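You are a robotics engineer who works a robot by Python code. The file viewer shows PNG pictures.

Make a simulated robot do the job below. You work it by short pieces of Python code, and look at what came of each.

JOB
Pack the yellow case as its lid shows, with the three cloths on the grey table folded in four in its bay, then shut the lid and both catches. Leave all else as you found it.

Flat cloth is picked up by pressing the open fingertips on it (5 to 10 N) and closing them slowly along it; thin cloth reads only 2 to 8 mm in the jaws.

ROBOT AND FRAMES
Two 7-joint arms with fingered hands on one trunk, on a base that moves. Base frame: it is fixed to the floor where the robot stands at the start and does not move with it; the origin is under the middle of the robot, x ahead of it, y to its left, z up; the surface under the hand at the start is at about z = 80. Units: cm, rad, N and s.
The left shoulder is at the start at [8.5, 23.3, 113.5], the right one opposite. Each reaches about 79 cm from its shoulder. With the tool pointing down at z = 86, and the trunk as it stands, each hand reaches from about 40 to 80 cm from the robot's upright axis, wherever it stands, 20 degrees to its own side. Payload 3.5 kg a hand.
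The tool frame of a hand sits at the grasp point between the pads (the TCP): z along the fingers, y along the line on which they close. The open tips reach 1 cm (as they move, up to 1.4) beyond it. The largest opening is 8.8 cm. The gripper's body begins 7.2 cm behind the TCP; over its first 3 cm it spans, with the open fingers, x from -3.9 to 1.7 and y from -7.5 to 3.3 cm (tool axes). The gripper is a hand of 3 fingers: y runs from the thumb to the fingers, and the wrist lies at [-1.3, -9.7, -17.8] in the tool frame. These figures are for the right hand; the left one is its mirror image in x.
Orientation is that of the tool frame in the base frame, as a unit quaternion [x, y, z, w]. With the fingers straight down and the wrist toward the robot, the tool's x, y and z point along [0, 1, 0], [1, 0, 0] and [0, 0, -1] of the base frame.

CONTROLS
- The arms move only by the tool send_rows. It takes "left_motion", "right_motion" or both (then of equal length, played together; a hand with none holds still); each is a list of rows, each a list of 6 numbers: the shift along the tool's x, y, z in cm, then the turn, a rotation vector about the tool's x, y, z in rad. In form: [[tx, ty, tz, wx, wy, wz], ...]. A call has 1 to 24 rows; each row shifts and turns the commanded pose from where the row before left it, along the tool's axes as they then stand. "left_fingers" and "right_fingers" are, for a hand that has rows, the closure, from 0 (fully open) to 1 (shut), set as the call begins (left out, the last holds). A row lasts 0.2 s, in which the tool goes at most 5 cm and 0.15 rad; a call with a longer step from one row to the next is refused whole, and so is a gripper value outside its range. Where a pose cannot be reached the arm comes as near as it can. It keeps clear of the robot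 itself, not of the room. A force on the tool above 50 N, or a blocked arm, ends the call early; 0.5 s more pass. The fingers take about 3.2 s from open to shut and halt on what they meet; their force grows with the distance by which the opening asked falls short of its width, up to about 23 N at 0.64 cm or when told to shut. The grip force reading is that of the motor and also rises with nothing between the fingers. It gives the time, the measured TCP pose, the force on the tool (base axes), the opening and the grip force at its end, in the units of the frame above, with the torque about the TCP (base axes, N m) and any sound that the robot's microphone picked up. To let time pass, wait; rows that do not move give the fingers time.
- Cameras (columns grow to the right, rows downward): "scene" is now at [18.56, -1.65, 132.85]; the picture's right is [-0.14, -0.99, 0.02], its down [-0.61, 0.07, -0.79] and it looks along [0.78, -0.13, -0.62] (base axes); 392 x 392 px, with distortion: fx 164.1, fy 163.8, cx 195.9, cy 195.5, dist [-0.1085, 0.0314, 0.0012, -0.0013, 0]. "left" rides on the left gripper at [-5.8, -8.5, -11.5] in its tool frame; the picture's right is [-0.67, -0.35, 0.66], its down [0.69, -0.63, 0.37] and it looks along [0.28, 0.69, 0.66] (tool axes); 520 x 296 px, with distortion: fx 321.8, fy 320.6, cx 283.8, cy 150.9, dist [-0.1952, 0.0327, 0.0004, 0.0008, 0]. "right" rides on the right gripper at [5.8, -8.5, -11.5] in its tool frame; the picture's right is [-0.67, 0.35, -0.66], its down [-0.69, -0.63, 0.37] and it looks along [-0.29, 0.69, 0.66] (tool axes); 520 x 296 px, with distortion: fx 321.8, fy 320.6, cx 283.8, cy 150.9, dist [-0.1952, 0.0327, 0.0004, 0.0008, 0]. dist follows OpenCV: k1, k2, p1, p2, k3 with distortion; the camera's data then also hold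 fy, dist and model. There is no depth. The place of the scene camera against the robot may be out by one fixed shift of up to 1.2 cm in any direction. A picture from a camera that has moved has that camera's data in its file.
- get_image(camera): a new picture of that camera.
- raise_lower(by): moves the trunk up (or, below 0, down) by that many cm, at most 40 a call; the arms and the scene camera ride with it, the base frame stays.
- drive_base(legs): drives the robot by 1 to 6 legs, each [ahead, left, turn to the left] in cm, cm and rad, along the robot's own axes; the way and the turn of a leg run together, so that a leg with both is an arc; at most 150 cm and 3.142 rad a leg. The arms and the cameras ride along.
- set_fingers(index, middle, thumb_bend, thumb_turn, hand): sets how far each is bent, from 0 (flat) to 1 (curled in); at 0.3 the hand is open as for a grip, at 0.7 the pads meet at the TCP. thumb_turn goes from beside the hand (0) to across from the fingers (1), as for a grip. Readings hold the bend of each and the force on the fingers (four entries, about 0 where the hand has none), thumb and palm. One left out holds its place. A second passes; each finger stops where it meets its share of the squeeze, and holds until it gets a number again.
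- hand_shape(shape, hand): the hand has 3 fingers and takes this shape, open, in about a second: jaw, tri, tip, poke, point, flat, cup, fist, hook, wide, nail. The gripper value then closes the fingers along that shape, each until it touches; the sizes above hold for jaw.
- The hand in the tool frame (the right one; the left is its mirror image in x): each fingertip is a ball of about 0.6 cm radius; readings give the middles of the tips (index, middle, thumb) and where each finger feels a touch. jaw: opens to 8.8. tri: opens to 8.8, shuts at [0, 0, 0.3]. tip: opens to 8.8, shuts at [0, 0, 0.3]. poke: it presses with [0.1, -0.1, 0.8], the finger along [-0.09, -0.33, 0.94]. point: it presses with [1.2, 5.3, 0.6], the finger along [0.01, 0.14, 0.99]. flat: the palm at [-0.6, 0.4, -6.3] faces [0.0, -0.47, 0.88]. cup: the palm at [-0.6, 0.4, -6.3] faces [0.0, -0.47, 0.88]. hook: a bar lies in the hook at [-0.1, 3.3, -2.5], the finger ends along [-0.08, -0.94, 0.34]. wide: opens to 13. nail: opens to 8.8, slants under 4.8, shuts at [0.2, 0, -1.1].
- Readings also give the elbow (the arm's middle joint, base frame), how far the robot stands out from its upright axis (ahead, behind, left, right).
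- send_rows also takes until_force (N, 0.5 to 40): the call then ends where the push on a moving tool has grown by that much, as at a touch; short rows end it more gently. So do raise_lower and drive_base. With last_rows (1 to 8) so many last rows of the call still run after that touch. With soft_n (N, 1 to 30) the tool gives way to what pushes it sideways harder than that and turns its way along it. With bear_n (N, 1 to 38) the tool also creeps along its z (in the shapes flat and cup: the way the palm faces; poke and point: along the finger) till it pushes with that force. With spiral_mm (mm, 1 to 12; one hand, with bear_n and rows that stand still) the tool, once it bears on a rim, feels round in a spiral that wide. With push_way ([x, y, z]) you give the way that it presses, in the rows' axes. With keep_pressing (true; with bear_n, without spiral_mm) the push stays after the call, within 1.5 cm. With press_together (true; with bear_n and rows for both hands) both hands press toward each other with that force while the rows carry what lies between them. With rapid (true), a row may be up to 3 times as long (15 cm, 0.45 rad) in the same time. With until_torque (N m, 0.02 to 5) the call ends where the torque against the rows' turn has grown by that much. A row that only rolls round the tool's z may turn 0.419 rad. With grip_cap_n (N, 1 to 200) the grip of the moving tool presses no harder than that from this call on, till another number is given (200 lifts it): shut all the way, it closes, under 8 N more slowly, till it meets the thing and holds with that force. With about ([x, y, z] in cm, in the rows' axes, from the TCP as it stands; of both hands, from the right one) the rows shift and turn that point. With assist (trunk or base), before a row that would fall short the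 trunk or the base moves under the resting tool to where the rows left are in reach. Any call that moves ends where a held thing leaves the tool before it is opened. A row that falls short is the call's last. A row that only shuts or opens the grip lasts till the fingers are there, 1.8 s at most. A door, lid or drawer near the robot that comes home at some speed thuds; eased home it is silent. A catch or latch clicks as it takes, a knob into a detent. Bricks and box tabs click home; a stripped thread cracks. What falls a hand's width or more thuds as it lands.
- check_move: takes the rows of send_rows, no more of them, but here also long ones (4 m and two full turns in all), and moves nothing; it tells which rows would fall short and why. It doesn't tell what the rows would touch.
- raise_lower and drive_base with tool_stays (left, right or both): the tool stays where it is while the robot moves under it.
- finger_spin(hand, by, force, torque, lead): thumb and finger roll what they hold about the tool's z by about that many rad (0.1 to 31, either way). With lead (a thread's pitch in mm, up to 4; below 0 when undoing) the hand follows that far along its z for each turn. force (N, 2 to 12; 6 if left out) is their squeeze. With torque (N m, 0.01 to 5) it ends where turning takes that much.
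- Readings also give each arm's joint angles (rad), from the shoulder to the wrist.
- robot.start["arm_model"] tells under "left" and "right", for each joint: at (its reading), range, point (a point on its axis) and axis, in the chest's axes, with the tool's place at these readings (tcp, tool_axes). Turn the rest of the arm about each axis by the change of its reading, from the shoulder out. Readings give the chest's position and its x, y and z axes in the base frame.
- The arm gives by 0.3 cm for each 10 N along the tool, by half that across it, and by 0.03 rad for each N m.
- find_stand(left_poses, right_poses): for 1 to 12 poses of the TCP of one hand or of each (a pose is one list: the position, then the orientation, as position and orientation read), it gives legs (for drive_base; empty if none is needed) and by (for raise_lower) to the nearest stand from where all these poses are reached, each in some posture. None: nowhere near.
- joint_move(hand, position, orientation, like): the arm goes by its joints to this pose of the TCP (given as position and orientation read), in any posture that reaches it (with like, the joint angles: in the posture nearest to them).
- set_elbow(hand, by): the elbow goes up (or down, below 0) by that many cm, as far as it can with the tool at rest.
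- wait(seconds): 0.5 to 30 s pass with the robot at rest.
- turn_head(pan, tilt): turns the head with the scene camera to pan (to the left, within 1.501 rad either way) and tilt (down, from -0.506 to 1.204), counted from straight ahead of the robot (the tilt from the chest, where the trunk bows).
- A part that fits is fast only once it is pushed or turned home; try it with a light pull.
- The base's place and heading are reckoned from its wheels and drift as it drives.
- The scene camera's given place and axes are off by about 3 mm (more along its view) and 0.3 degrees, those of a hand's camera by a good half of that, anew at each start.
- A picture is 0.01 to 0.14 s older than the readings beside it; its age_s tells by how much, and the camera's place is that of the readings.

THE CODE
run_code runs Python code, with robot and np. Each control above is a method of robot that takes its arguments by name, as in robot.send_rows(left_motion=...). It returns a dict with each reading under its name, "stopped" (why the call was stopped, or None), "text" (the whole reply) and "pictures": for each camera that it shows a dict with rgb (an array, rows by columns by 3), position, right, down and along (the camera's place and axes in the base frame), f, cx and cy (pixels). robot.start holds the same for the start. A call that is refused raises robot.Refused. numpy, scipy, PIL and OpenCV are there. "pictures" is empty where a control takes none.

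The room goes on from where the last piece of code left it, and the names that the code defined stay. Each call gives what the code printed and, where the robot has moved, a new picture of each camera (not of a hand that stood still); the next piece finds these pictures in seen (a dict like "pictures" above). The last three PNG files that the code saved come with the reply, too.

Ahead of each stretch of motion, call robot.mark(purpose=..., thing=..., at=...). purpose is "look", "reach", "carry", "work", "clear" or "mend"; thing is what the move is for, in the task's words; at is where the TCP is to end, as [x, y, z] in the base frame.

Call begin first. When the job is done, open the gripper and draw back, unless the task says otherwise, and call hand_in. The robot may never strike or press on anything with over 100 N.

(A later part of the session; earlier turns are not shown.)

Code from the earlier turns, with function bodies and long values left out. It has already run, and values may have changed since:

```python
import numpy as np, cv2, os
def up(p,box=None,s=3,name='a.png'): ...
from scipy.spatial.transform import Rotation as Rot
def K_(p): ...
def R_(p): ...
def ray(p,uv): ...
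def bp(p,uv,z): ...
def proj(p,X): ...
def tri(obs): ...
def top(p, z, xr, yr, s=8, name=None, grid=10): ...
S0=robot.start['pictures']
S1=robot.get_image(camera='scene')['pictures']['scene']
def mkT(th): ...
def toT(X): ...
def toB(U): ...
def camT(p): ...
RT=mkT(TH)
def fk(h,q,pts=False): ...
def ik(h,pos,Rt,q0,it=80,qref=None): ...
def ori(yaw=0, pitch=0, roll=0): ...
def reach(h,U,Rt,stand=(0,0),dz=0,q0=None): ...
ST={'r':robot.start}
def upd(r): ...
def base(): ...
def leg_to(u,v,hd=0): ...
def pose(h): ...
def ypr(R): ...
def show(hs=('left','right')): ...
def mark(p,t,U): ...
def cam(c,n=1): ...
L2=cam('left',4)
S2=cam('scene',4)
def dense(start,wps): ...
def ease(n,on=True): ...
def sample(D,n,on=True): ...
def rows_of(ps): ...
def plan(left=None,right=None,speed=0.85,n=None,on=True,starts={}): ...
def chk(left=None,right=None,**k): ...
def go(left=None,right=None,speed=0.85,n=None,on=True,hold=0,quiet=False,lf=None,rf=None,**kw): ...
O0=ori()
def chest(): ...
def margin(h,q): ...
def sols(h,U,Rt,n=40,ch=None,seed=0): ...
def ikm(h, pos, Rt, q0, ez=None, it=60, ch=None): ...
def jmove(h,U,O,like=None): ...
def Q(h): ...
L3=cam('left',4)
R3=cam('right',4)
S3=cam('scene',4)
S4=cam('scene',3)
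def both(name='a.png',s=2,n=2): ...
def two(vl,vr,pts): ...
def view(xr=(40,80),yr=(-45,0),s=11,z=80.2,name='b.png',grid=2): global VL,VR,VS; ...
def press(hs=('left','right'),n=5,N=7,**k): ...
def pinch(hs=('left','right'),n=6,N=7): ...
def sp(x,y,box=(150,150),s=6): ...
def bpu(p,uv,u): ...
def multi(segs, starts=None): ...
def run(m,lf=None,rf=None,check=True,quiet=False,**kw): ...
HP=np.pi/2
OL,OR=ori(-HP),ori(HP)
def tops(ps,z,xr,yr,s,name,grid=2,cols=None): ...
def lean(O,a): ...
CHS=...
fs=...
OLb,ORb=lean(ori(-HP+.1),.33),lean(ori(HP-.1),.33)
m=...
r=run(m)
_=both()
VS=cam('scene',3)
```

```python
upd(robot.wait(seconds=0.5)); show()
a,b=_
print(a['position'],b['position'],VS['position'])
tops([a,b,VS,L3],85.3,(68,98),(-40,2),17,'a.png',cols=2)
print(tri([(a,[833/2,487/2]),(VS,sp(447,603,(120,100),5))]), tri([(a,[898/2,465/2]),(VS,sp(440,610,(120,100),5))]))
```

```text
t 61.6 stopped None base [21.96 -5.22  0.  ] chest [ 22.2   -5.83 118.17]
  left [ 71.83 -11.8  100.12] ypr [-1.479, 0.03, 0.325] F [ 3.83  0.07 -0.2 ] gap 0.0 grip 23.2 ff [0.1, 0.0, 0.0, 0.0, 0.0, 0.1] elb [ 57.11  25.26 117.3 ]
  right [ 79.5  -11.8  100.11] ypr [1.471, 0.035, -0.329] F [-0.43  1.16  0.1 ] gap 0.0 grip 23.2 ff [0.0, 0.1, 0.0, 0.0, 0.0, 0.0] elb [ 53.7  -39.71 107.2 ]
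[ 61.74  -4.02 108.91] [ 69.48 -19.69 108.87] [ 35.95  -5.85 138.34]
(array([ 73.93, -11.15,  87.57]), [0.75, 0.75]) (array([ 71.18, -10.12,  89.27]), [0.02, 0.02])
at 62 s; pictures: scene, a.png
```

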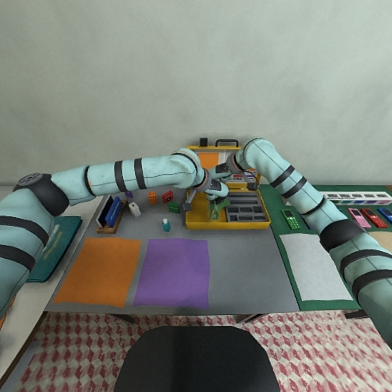

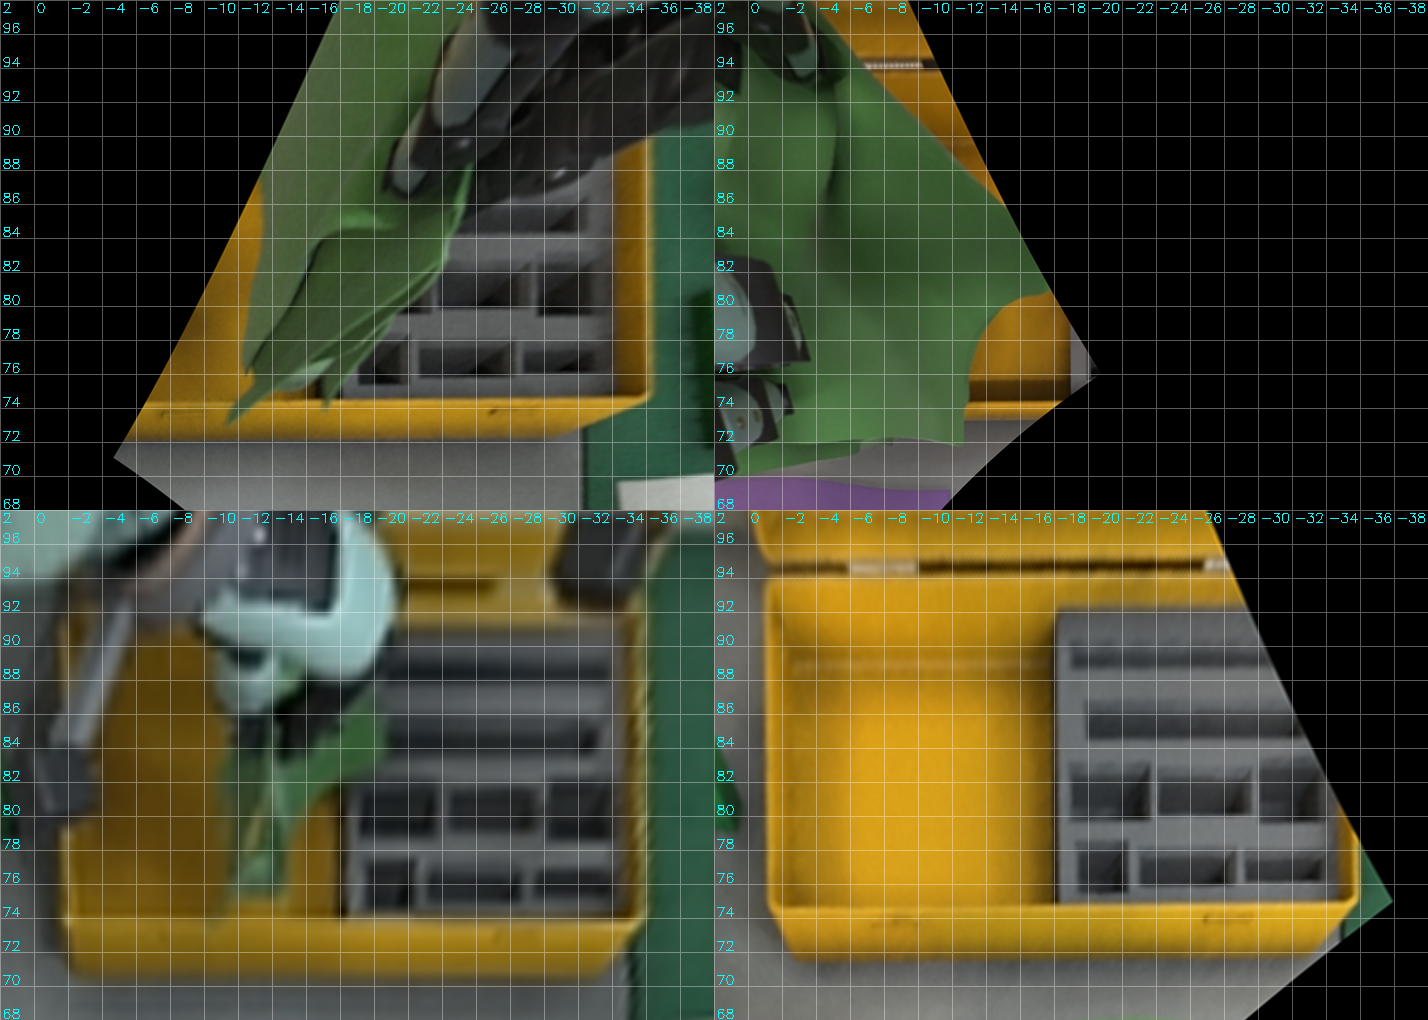

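```python
def twoB(un,uf,pts,Ol=None,Or=None): return dict(left=[([un+du,v,z],OLb if Ol is None else Ol) for v,z,du in pts],right=[([uf+du,v,z],ORb if Or is None else Or) for v,z,du in pts])
mark('carry','green cloth',[87.8,-5.6,84])
m=multi([dict(**twoB(79.9,87.8,[(-21,100,-2),(-26,98,0)]),n=6),dict(**twoB(79.9,87.8,[(-21,93.5,0),(-16,90.3,0),(-11,87,0),(-8,85,0),(-5.6,83.9,0)]),n=14)])
run(m)
_=both(); VS=cam('scene',3); up(VS,(150,130,290,250),7,'b.png')
```

```text
rows 20
t 66.1 stopped None base [21.96 -5.22  0.  ] chest [ 22.2   -5.71 118.27]
  left [80.07 -5.56 83.95] ypr [-1.474, 0.033, 0.332] F [ 6.72 -0.61 -0.2 ] gap 0.0 grip 23.4 ff [0.0, 0.1, 0.1, 0.0, 0.1, 0.0] elb [ 54.74  24.48 107.2 ]
  right [87.98 -5.46 83.75] ypr [1.475, 0.036, -0.327] F [-4.81  1.19  0.2 ] gap 0.0 grip 23.3 ff [0.0, 0.0, 0.1, 0.0, 0.1, 0.1] elb [ 55.74 -21.96 110.1 ]
  >> left joints allow a turn about the tool's z of: [0.873, -2.269]
  >> right joints allow a turn about the tool's z of: [0.0, 0.0]
at 66 s; pictures: scene, right, left, a.png, b.png
```

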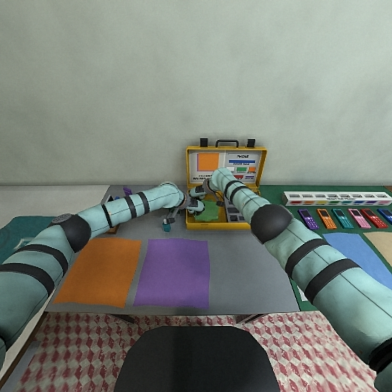

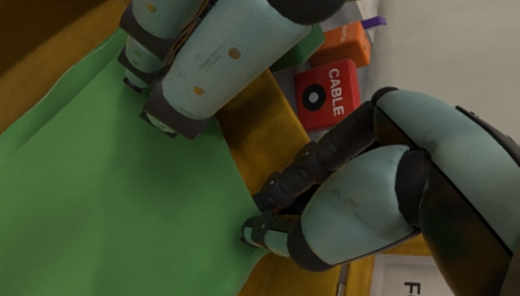

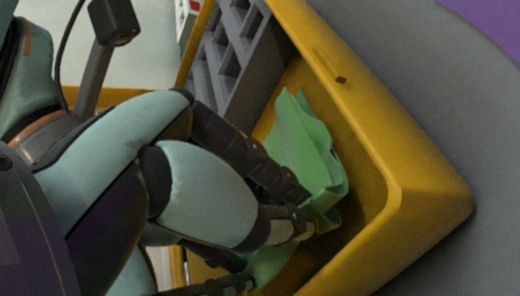

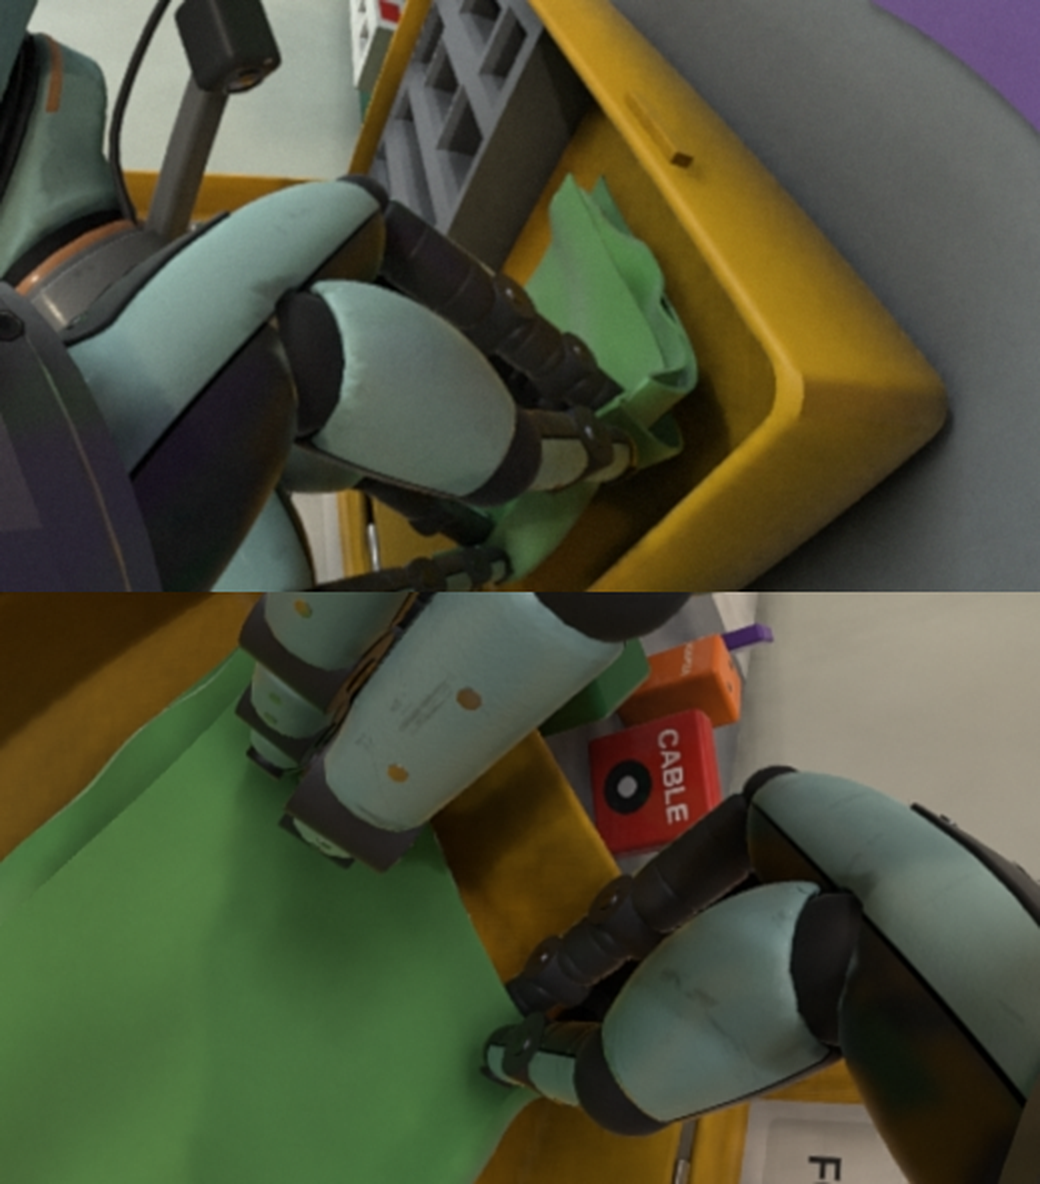

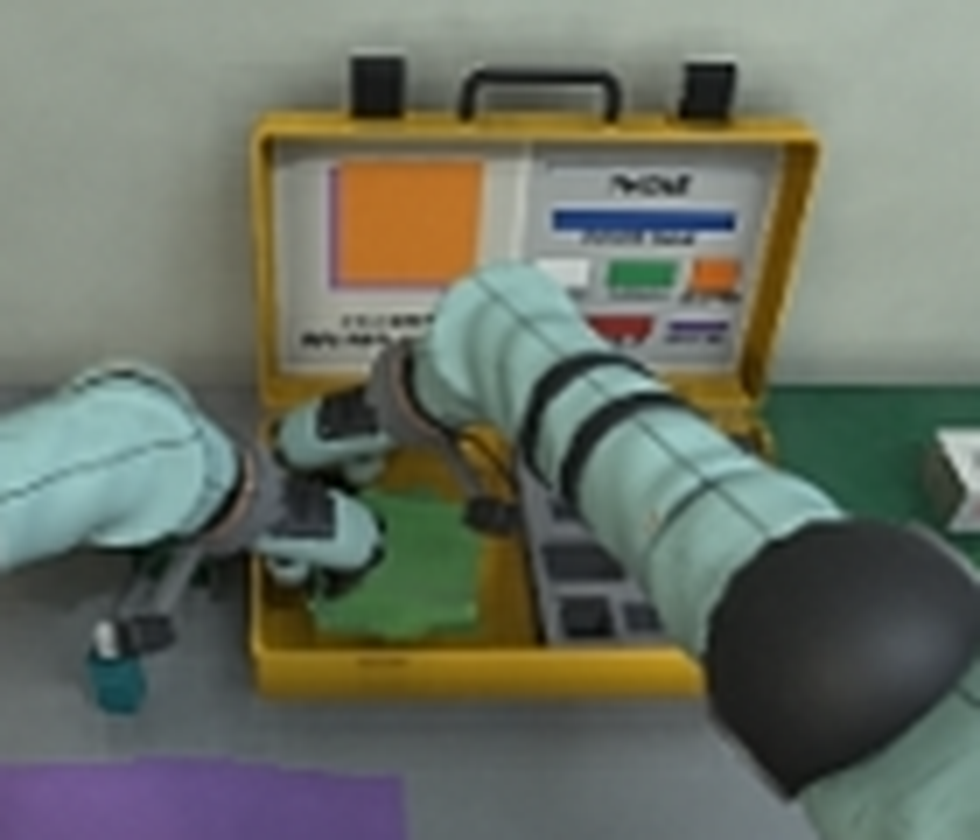

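```python
mark('clear','green cloth',[80,-14,99])
m=multi([dict(left=[([80.1,-5.8,84.3],None)],right=[([87.7,-5.8,84.3],None)],n=5,on=False),
         dict(left=[([79.5,-5,90],OLb),([72,6,97],ori(-1.0,0))],right=[([87,-7,90],ORb),([76,-18,97],ori(1.0,0))])])
run(m,lf=0.75,rf=0.75)
_=both(); view(xr=(70,98),yr=(-24,4),s=17,z=81,grid=2)
```

```text
rows 14
t 70.8 stopped None base [21.96 -5.22  0.  ] chest [ 22.15  -5.79 118.22]
  left [71.83  5.9  96.89] ypr [-1.001, -0.006, -0.004] F [0.99 1.04 0.7 ] gap 2.4 grip 0.0 ff [0.0, 0.1, 0.0, 0.0, 0.0, 0.0] elb [ 50.39  37.74 117.  ]
  right [ 75.81 -18.12  97.12] ypr [1.001, -0.004, -0.001] F [1.04 1.32 1.6 ] gap 2.13 grip 0.1 ff [0.0, 0.0, 0.1, 0.1, 0.1, 0.0] elb [ 50.63 -44.6  106.2 ]
  >> left joints allow a turn about the tool's z of: [1.745, -2.618]
  >> right joints allow a turn about the tool's z of: [1.745, -1.745]
at 71 s; pictures: scene, right, left, a.png, b.png
```

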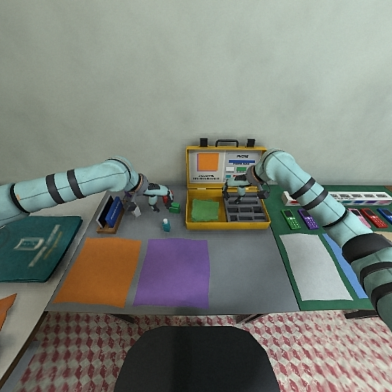

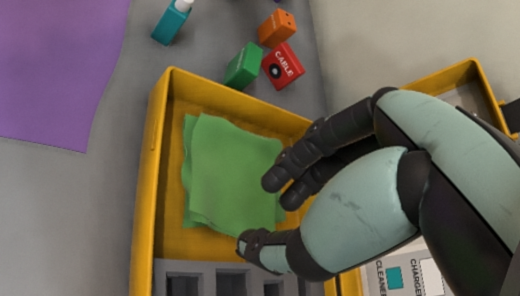

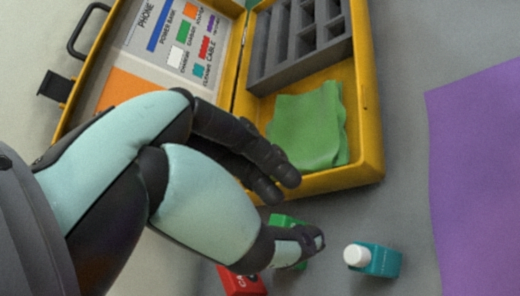

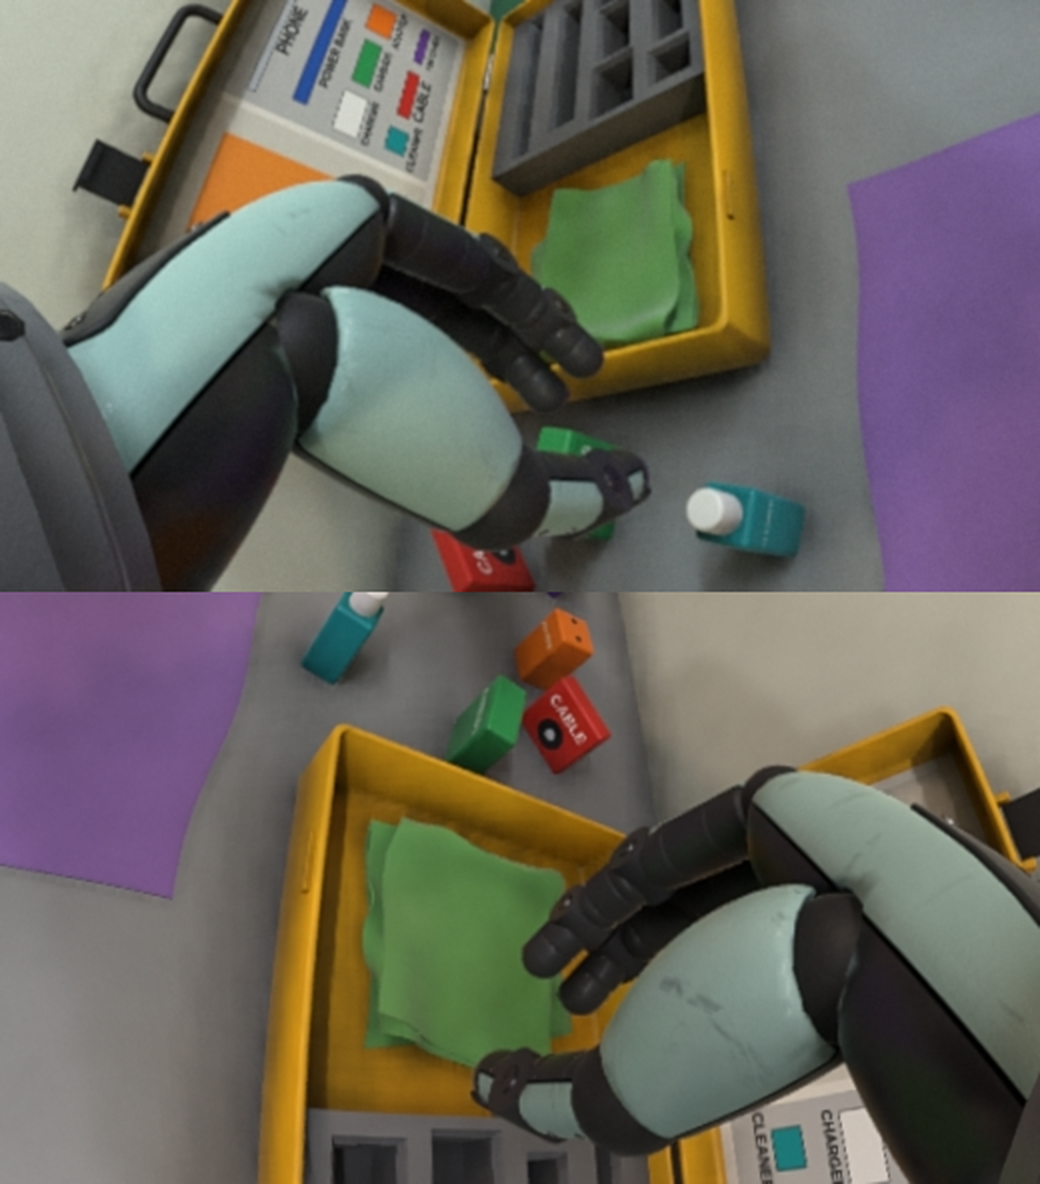

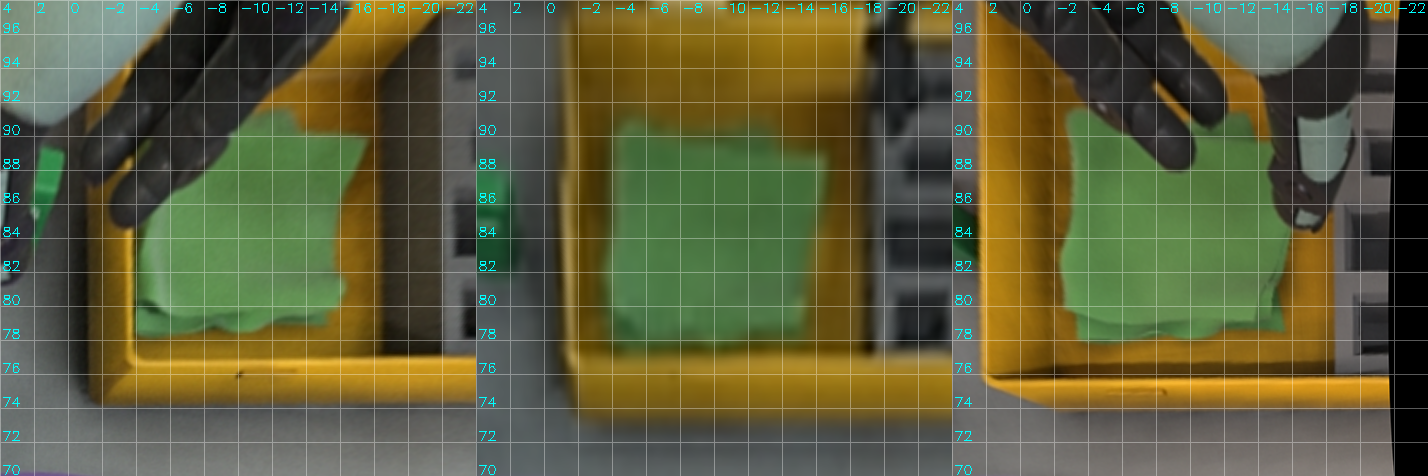

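```python
PIC={'L2':L2,'L3':L3,'R3':R3,'S4':S4,'L5':VL,'R5':VR,'S5':VS}
mark('reach','purple cloth',[66,-18,97])
upd(robot.drive_base(legs=[[-9,0,0]])); upd(robot.wait(seconds=0.5)); show()
view(xr=(42,78),yr=(-14,20),s=14,z=80.2,grid=2)
PIC.update(L6=VL,R6=VR,S6=VS)
```

```text
t 73.0 stopped None base [13.22 -5.71 -0.  ] chest [ 13.16  -5.77 118.22]
  left [62.85  5.91 96.95] ypr [-1.001, -0.004, -0.004] F [1.17 1.65 0.8 ] gap 2.4 grip 0.0 ff [0.0, 0.1, 0.0, 0.0, 0.0, 0.0] elb [ 41.48  37.83 117.  ]
  right [ 66.82 -18.11  97.17] ypr [1.001, -0.006, -0.002] F [0.8  0.43 1.1 ] gap 2.13 grip 0.0 ff [0.0, 0.0, 0.0, 0.1, 0.2, 0.0] elb [ 41.7  -44.66 106.2 ]
at 73 s; pictures: scene, right, left, b.png
```

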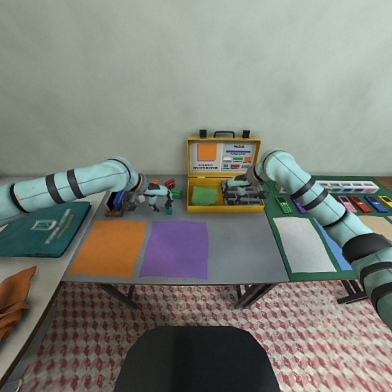

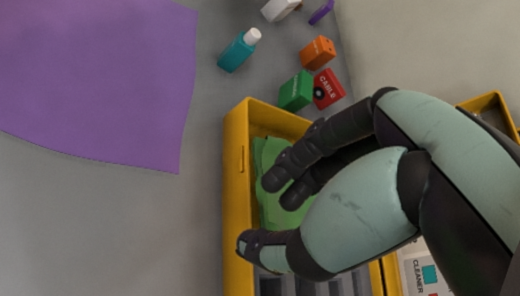

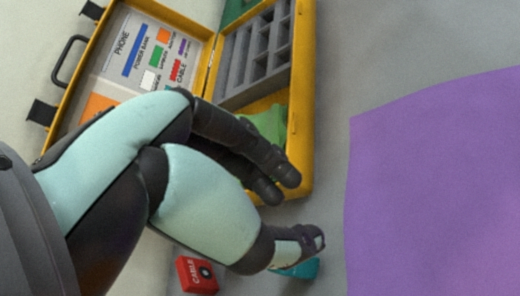

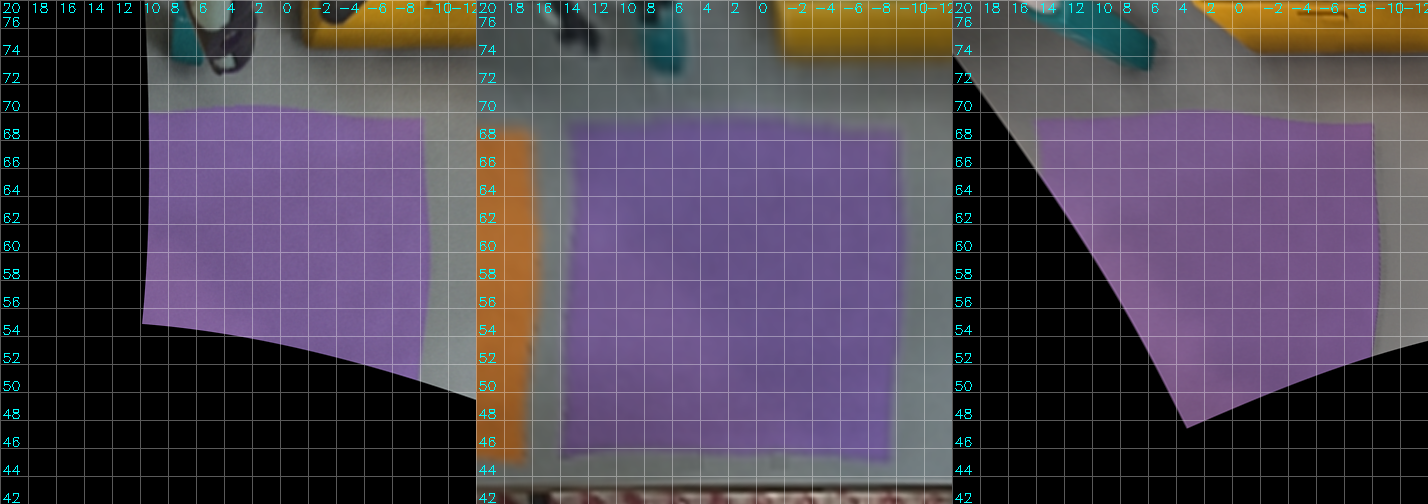

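```python
mark('reach','purple cloth',[57.4,-8.6,81.1])
m=plan(left=[([58.5,11,88],ori(-.2)),([57.65,11.6,83.5],O0),([57.65,11.6,81.5],O0)],right=[([58.5,-10,88],ori(.2)),([57.4,-8.6,83.5],O0),([57.4,-8.6,81.5],O0)])
r=run(m,lf=0.66,rf=0.66)
if r is not None:
    press(n=5,N=7)
_=both(); view(xr=(42,78),yr=(-14,20),s=14,z=80.2,grid=2)
```

```text
rows 11
t 76.2 stopped None base [13.22 -5.72 -0.  ] chest [ 13.15  -5.71 118.26]
  left [57.71 11.62 81.41] ypr [0.003, 0.002, 0.004] F [0.72 0.37 0.9 ] gap 3.1 grip 0.1 ff [0.1, 0.0, 0.0, 0.0, 0.1, 0.0] elb [ 37.51  38.51 107.1 ]
  right [57.42 -8.65 81.48] ypr [0.001, -0.002, 0.001] F [ 1.2  -0.87 -0.1 ] gap 2.78 grip 0.1 ff [0.1, 0.1, 0.1, 0.0, 0.0, 0.0] elb [ 36.91 -36.42  95.5 ]
  >> left joints allow a turn about the tool's z of: [0.873, -1.047]
  >> right joints allow a turn about the tool's z of: [0.873, -5.236]
t 77.7 stopped None base [13.22 -5.72 -0.  ] chest [ 12.98  -5.72 118.28]
  left [57.7  11.63 81.01] ypr [0.001, 0.005, 0.004] F [ 0.92 -0.1   7.3 ] gap 3.1 grip 0.0 ff [0.0, 0.0, 0.0, 0.0, 0.0, 0.1] elb [ 37.48  38.37 106.8 ]
  right [57.44 -8.64 81.03] ypr [0.001, -0.003, 0.004] F [0.6  0.89 7.7 ] gap 3.0 grip 0.0 ff [0.0, 0.1, 0.0, 0.0, 0.0, 0.0] elb [ 36.77 -36.39  95.5 ]
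  >> left joints allow a turn about the tool's z of: [0.873, -1.047]
  >> right joints allow a turn about the tool's z of: [0.873, -5.236]
at 78 s; pictures: scene, right, left, a.png, b.png
```

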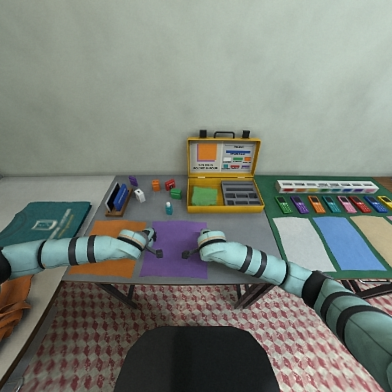

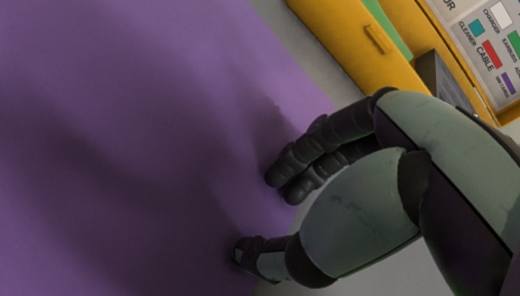

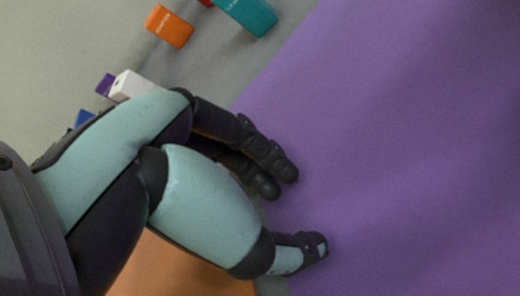

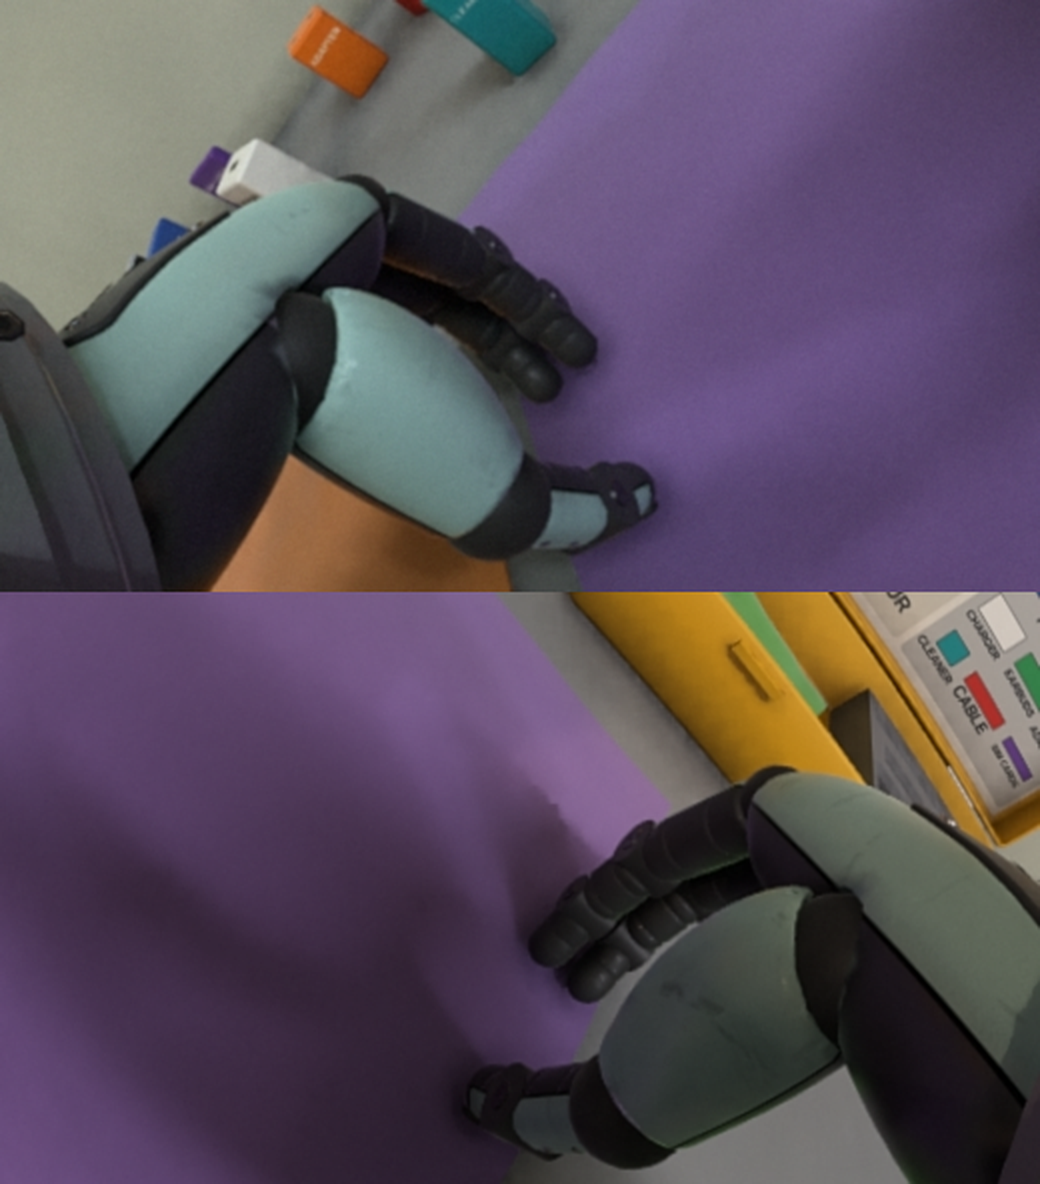

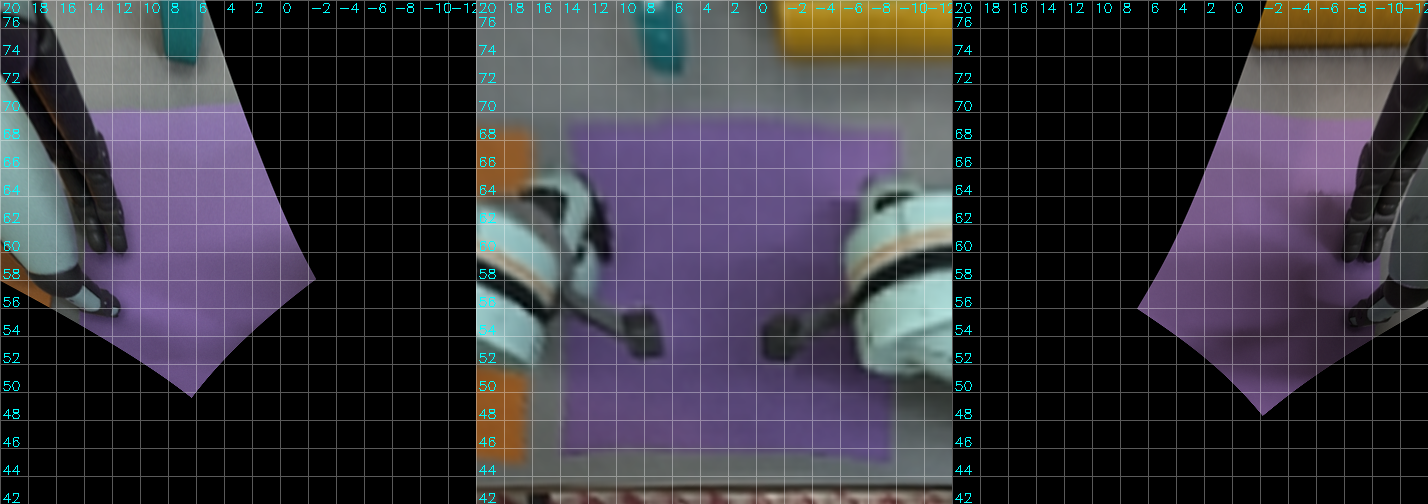

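```python
mark('work','purple cloth',[54,-13,96])
pinch(n=6,N=7)
W=dict(left=[([57.6,11.6,88],O0),([56.5,10.5,94],ori(0,-.1)),([53.5,7,96],ori(0,-.25))],right=[([57.4,-8.6,88],O0),([56.4,-9.7,94],ori(0,-.1)),([53.5,-13.2,96],ori(0,-.25))])
run(plan(**W,n=10))
_=both(); VS=cam('scene',3); up(VS,(110,150,270,290),6,'b.png')
```

```text
t 80.9 stopped None base [13.22 -5.72 -0.  ] chest [ 13.01  -5.77 118.27]
  left [57.68 11.58 81.05] ypr [0.001, 0.004, 0.003] F [-0.02 -0.5   7.3 ] gap 0.0 grip 22.7 ff [0.0, 0.0, 0.0, 0.0, 0.0, 0.0] elb [ 37.48  38.37 106.8 ]
  right [57.45 -8.65 81.09] ypr [0.001, 0.0, 0.004] F [1.79 1.1  5.6 ] gap 0.0 grip 23.1 ff [0.1, 0.0, 0.0, 0.0, 0.1, 0.0] elb [ 36.77 -36.39  95.4 ]
  >> left joints allow a turn about the tool's z of: [0.873, -1.047]
  >> right joints allow a turn about the tool's z of: [0.873, -5.236]
[[[-0.52, -0.38, 0.06], [0.91, 0.05, 0.34], [0.24, 0.03, 0.12]], [[0.6, 0.09, 0.36], [-0.98, 0.2, 0.29], [0.11, -0.44, 0.25]]]
rows 10
t 83.4 stopped None base [13.22 -5.72 -0.  ] chest [ 13.19  -5.73 118.19]
  left [53.54  7.09 95.79] ypr [-0.004, -0.253, -0.003] F [0.32 0.95 0.1 ] gap 0.0 grip 3.3 ff [0.0, 0.0, 0.1, 0.0, 0.0, 0.1] elb [ 42.47  36.57 116.5 ]
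  right [ 53.53 -13.15  95.75] ypr [0.002, -0.25, -0.001] F [ 1.83 -0.2  -0.6 ] gap 0.0 grip 23.5 ff [0.0, 0.0, 0.1, 0.0, 0.0, 0.0] elb [ 42.16 -39.13 102.2 ]
  >> left joints allow a turn about the tool's z of: [2.269, -1.571]
  >> right joints allow a turn about the tool's z of: [1.396, -2.443]
at 84 s; pictures: scene, right, left, a.png, b.png
```

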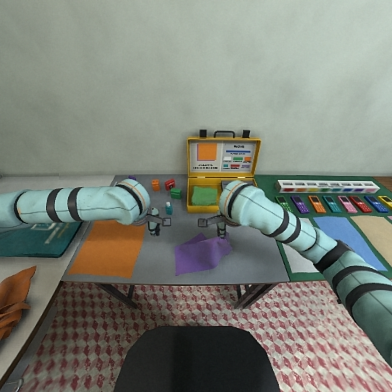

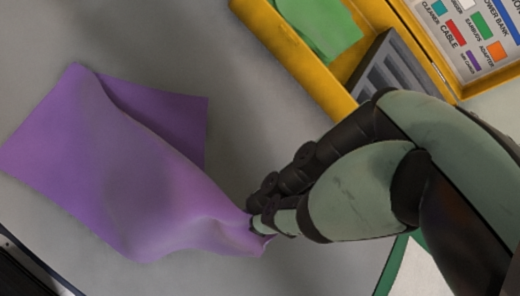

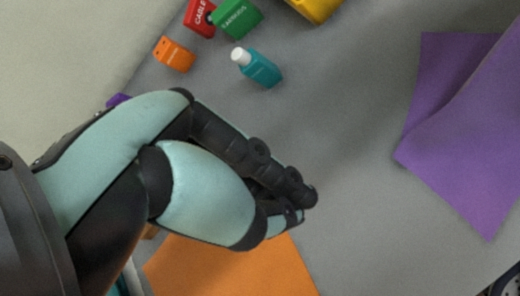

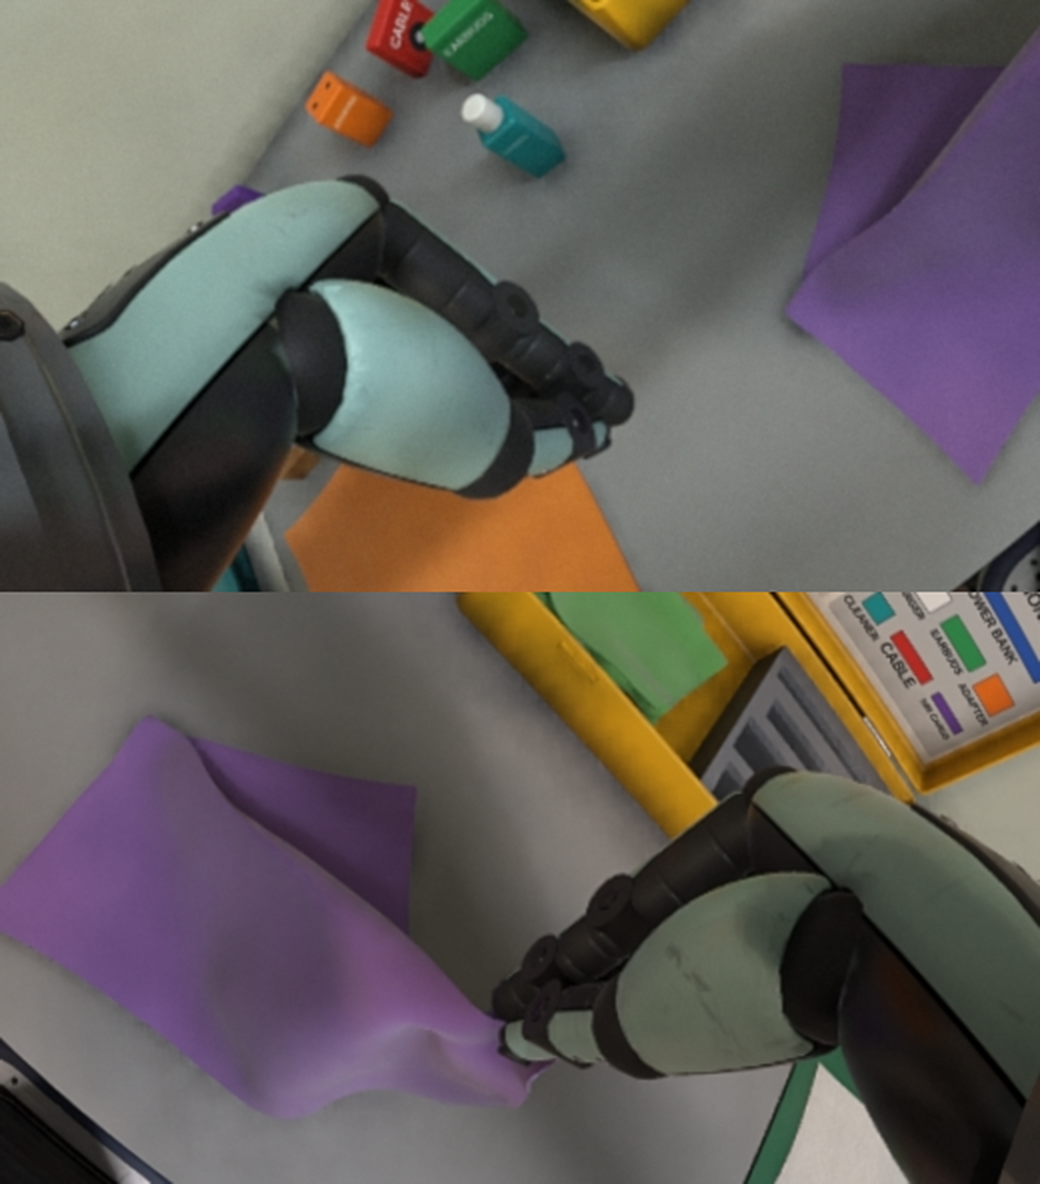

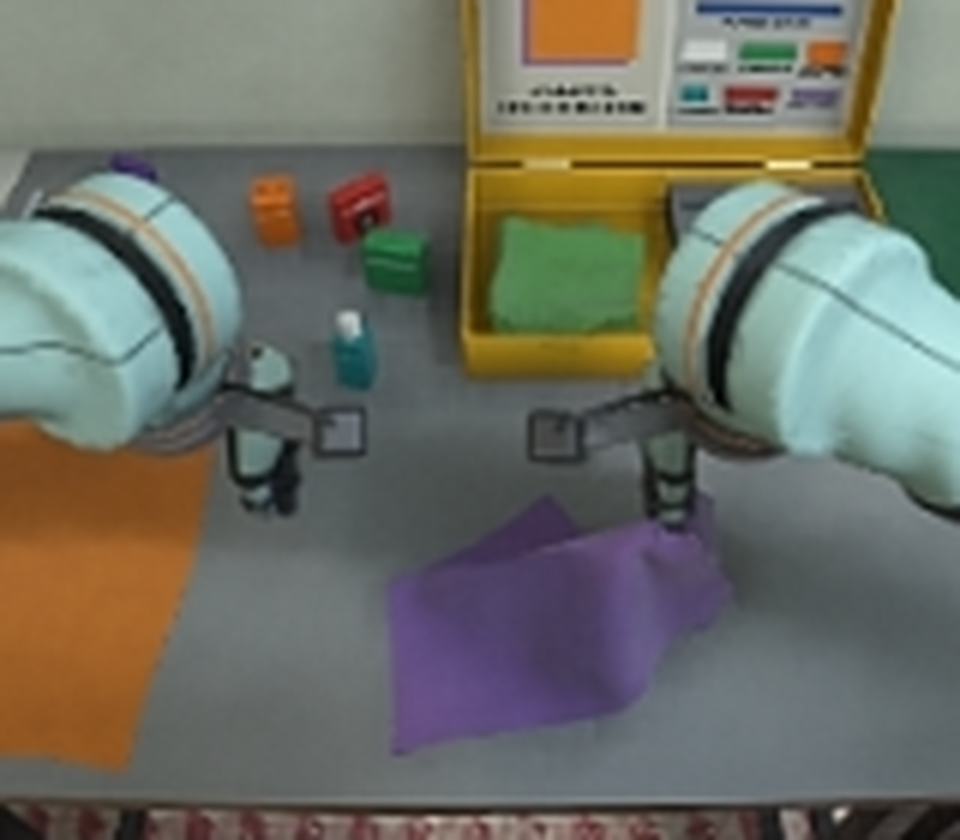

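```python
a,b=_
P=bp(a,[[790/2,315/2],[980/2,485/2],[845/2,65/2],[805/2,280/2]],80.4); print(P)
print(np.linalg.norm(P[0]-P[1]),np.linalg.norm(P[0]-P[2]))
print(tri([(a,[790/2,315/2]),(b,[148/2,(716-592)/2])]),tri([(a,[845/2,65/2]),(b,[416/2,(788-592)/2])]))
tops([a,VS,b],80.4,(42,72),(-16,10),18,'a.png')
```

```text
[[57.11  2.95 80.4 ]
 [46.46  1.74 80.4 ]
 [64.21 -7.41 80.4 ]
 [57.83  1.39 80.4 ]]
10.71119287490182 12.566457957476572
(array([56.89,  2.92, 81.03]), [0.02, 0.02]) (array([64.53, -7.61, 79.7 ]), [0.06, 0.06])
at 84 s; pictures: a.png
```

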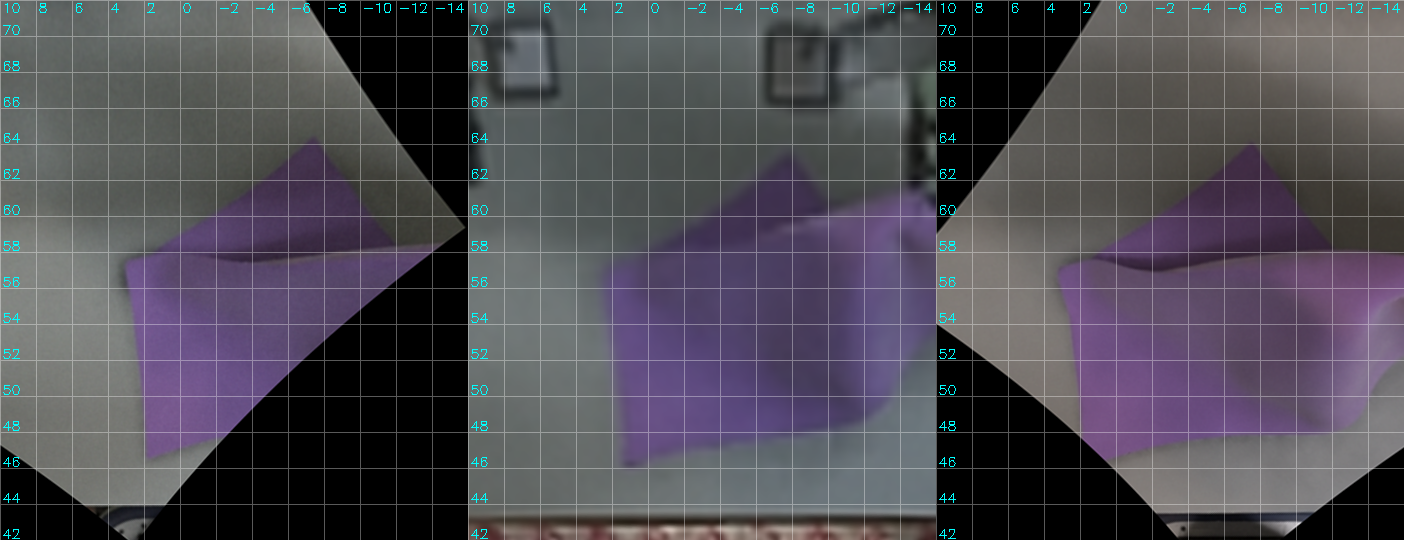

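```python
mark('mend','purple cloth',[57,0.6,81.2])
Om=ori(-.35)
m=multi([dict(left=[([55.5,4,91],ori(-.2,-.1)),([57,0.6,84.5],Om),([57,0.6,81.7],Om)],right=[([53.8,-12.6,94.5],None)],n=10)])
r=run(m,lf=0.64)
if r is not None:
    press(('left',),n=5,N=7)
_=both()
```

```text
rows 10
t 86.6 stopped None base [13.22 -5.72 -0.  ] chest [ 13.18  -5.77 118.29]
  left [57.05  0.55 81.6 ] ypr [-0.347, 0.001, 0.002] F [-0.    0.36  1.4 ] gap 3.16 grip 0.0 ff [0.1, 0.0, 0.0, 0.1, 0.0, 0.1] elb [ 41.19  32.42 104.8 ]
  right [ 53.8  -12.64  94.48] ypr [0.001, -0.252, -0.001] F [ 0.86 -0.38  1.3 ] gap 0.0 grip 22.8 ff [0.0, 0.1, 0.0, 0.1, 0.1, 0.1] elb [ 42.84 -40.12 104.  ]
  >> left joints allow a turn about the tool's z of: [0.873, -1.222]
  >> right joints allow a turn about the tool's z of: [1.396, -2.443]
t 88.0 stopped None base [13.22 -5.72 -0.  ] chest [ 13.15  -5.76 118.29]
  left [57.01  0.52 81.06] ypr [-0.347, 0.002, -0.001] F [1.31 1.62 3.8 ] gap 3.16 grip 0.0 ff [0.0, 0.0, 0.1, 0.1, 0.0, 0.0] elb [ 41.02  32.31 104.4 ]
  >> left joints allow a turn about the tool's z of: [0.873, -1.222]
at 88 s; pictures: scene, right, left, a.png
```

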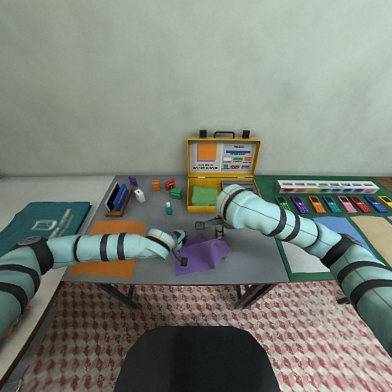

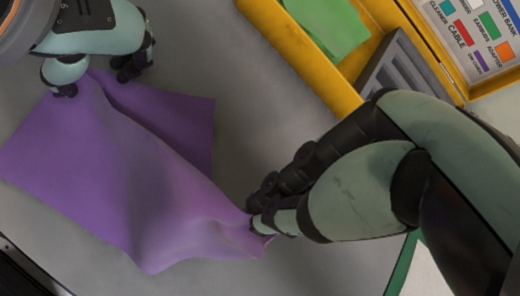

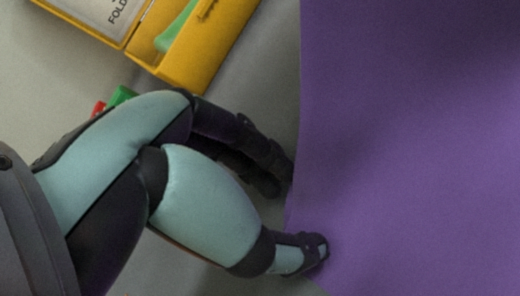

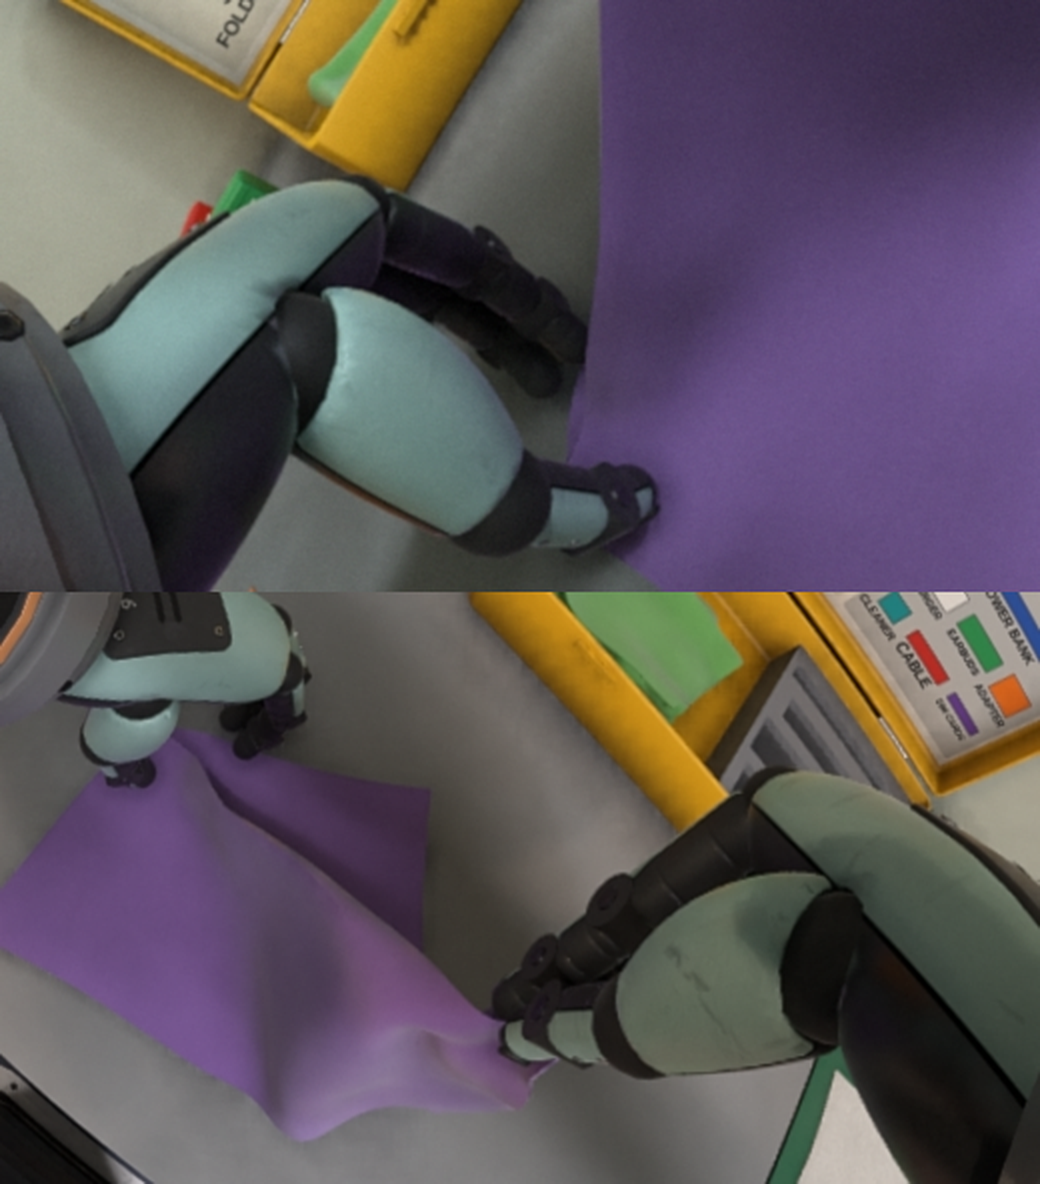

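```python
r=press(('left',),n=6,N=7,left_fingers=1,grip_cap_n=14); print(r['left_fingertips'])
go(left=[([56.3,2,86.5],ori(-.25))],n=5); print(ST['r']['left_fingertips'])
_=both()
```

```text
t 91.0 stopped None base [13.22 -5.72 -0.  ] chest [ 13.09  -5.79 118.29]
  left [57.01  0.51 81.1 ] ypr [-0.347, -0.0, 0.0] F [-1.26  0.6   6.5 ] gap 0.0 grip 13.8 ff [0.0, 0.0, 0.0, 0.1, 0.0, 0.1] elb [ 41.02  32.31 104.5 ]
  >> left joints allow a turn about the tool's z of: [0.873, -1.222]
[[-0.54, 0.19, 0.25], [0.8, 0.14, 0.35], [-0.02, -0.8, 0.27]]
rows 5
t 92.6 stopped None base [13.22 -5.72 -0.  ] chest [ 13.18  -5.77 118.29]
  left [56.3   2.02 86.25] ypr [-0.249, -0.002, 0.001] F [0.37 1.22 0.1 ] gap 0.0 grip 14.1 ff [0.1, 0.1, 0.1, 0.0, 0.0, 0.1] elb [ 41.28  33.7  106.5 ]
  >> left joints allow a turn about the tool's z of: [4.014, -0.873]
[[-0.54, 0.19, 0.25], [0.8, 0.14, 0.35], [-0.02, -0.8, 0.27]]
at 93 s; pictures: scene, left, a.png
```

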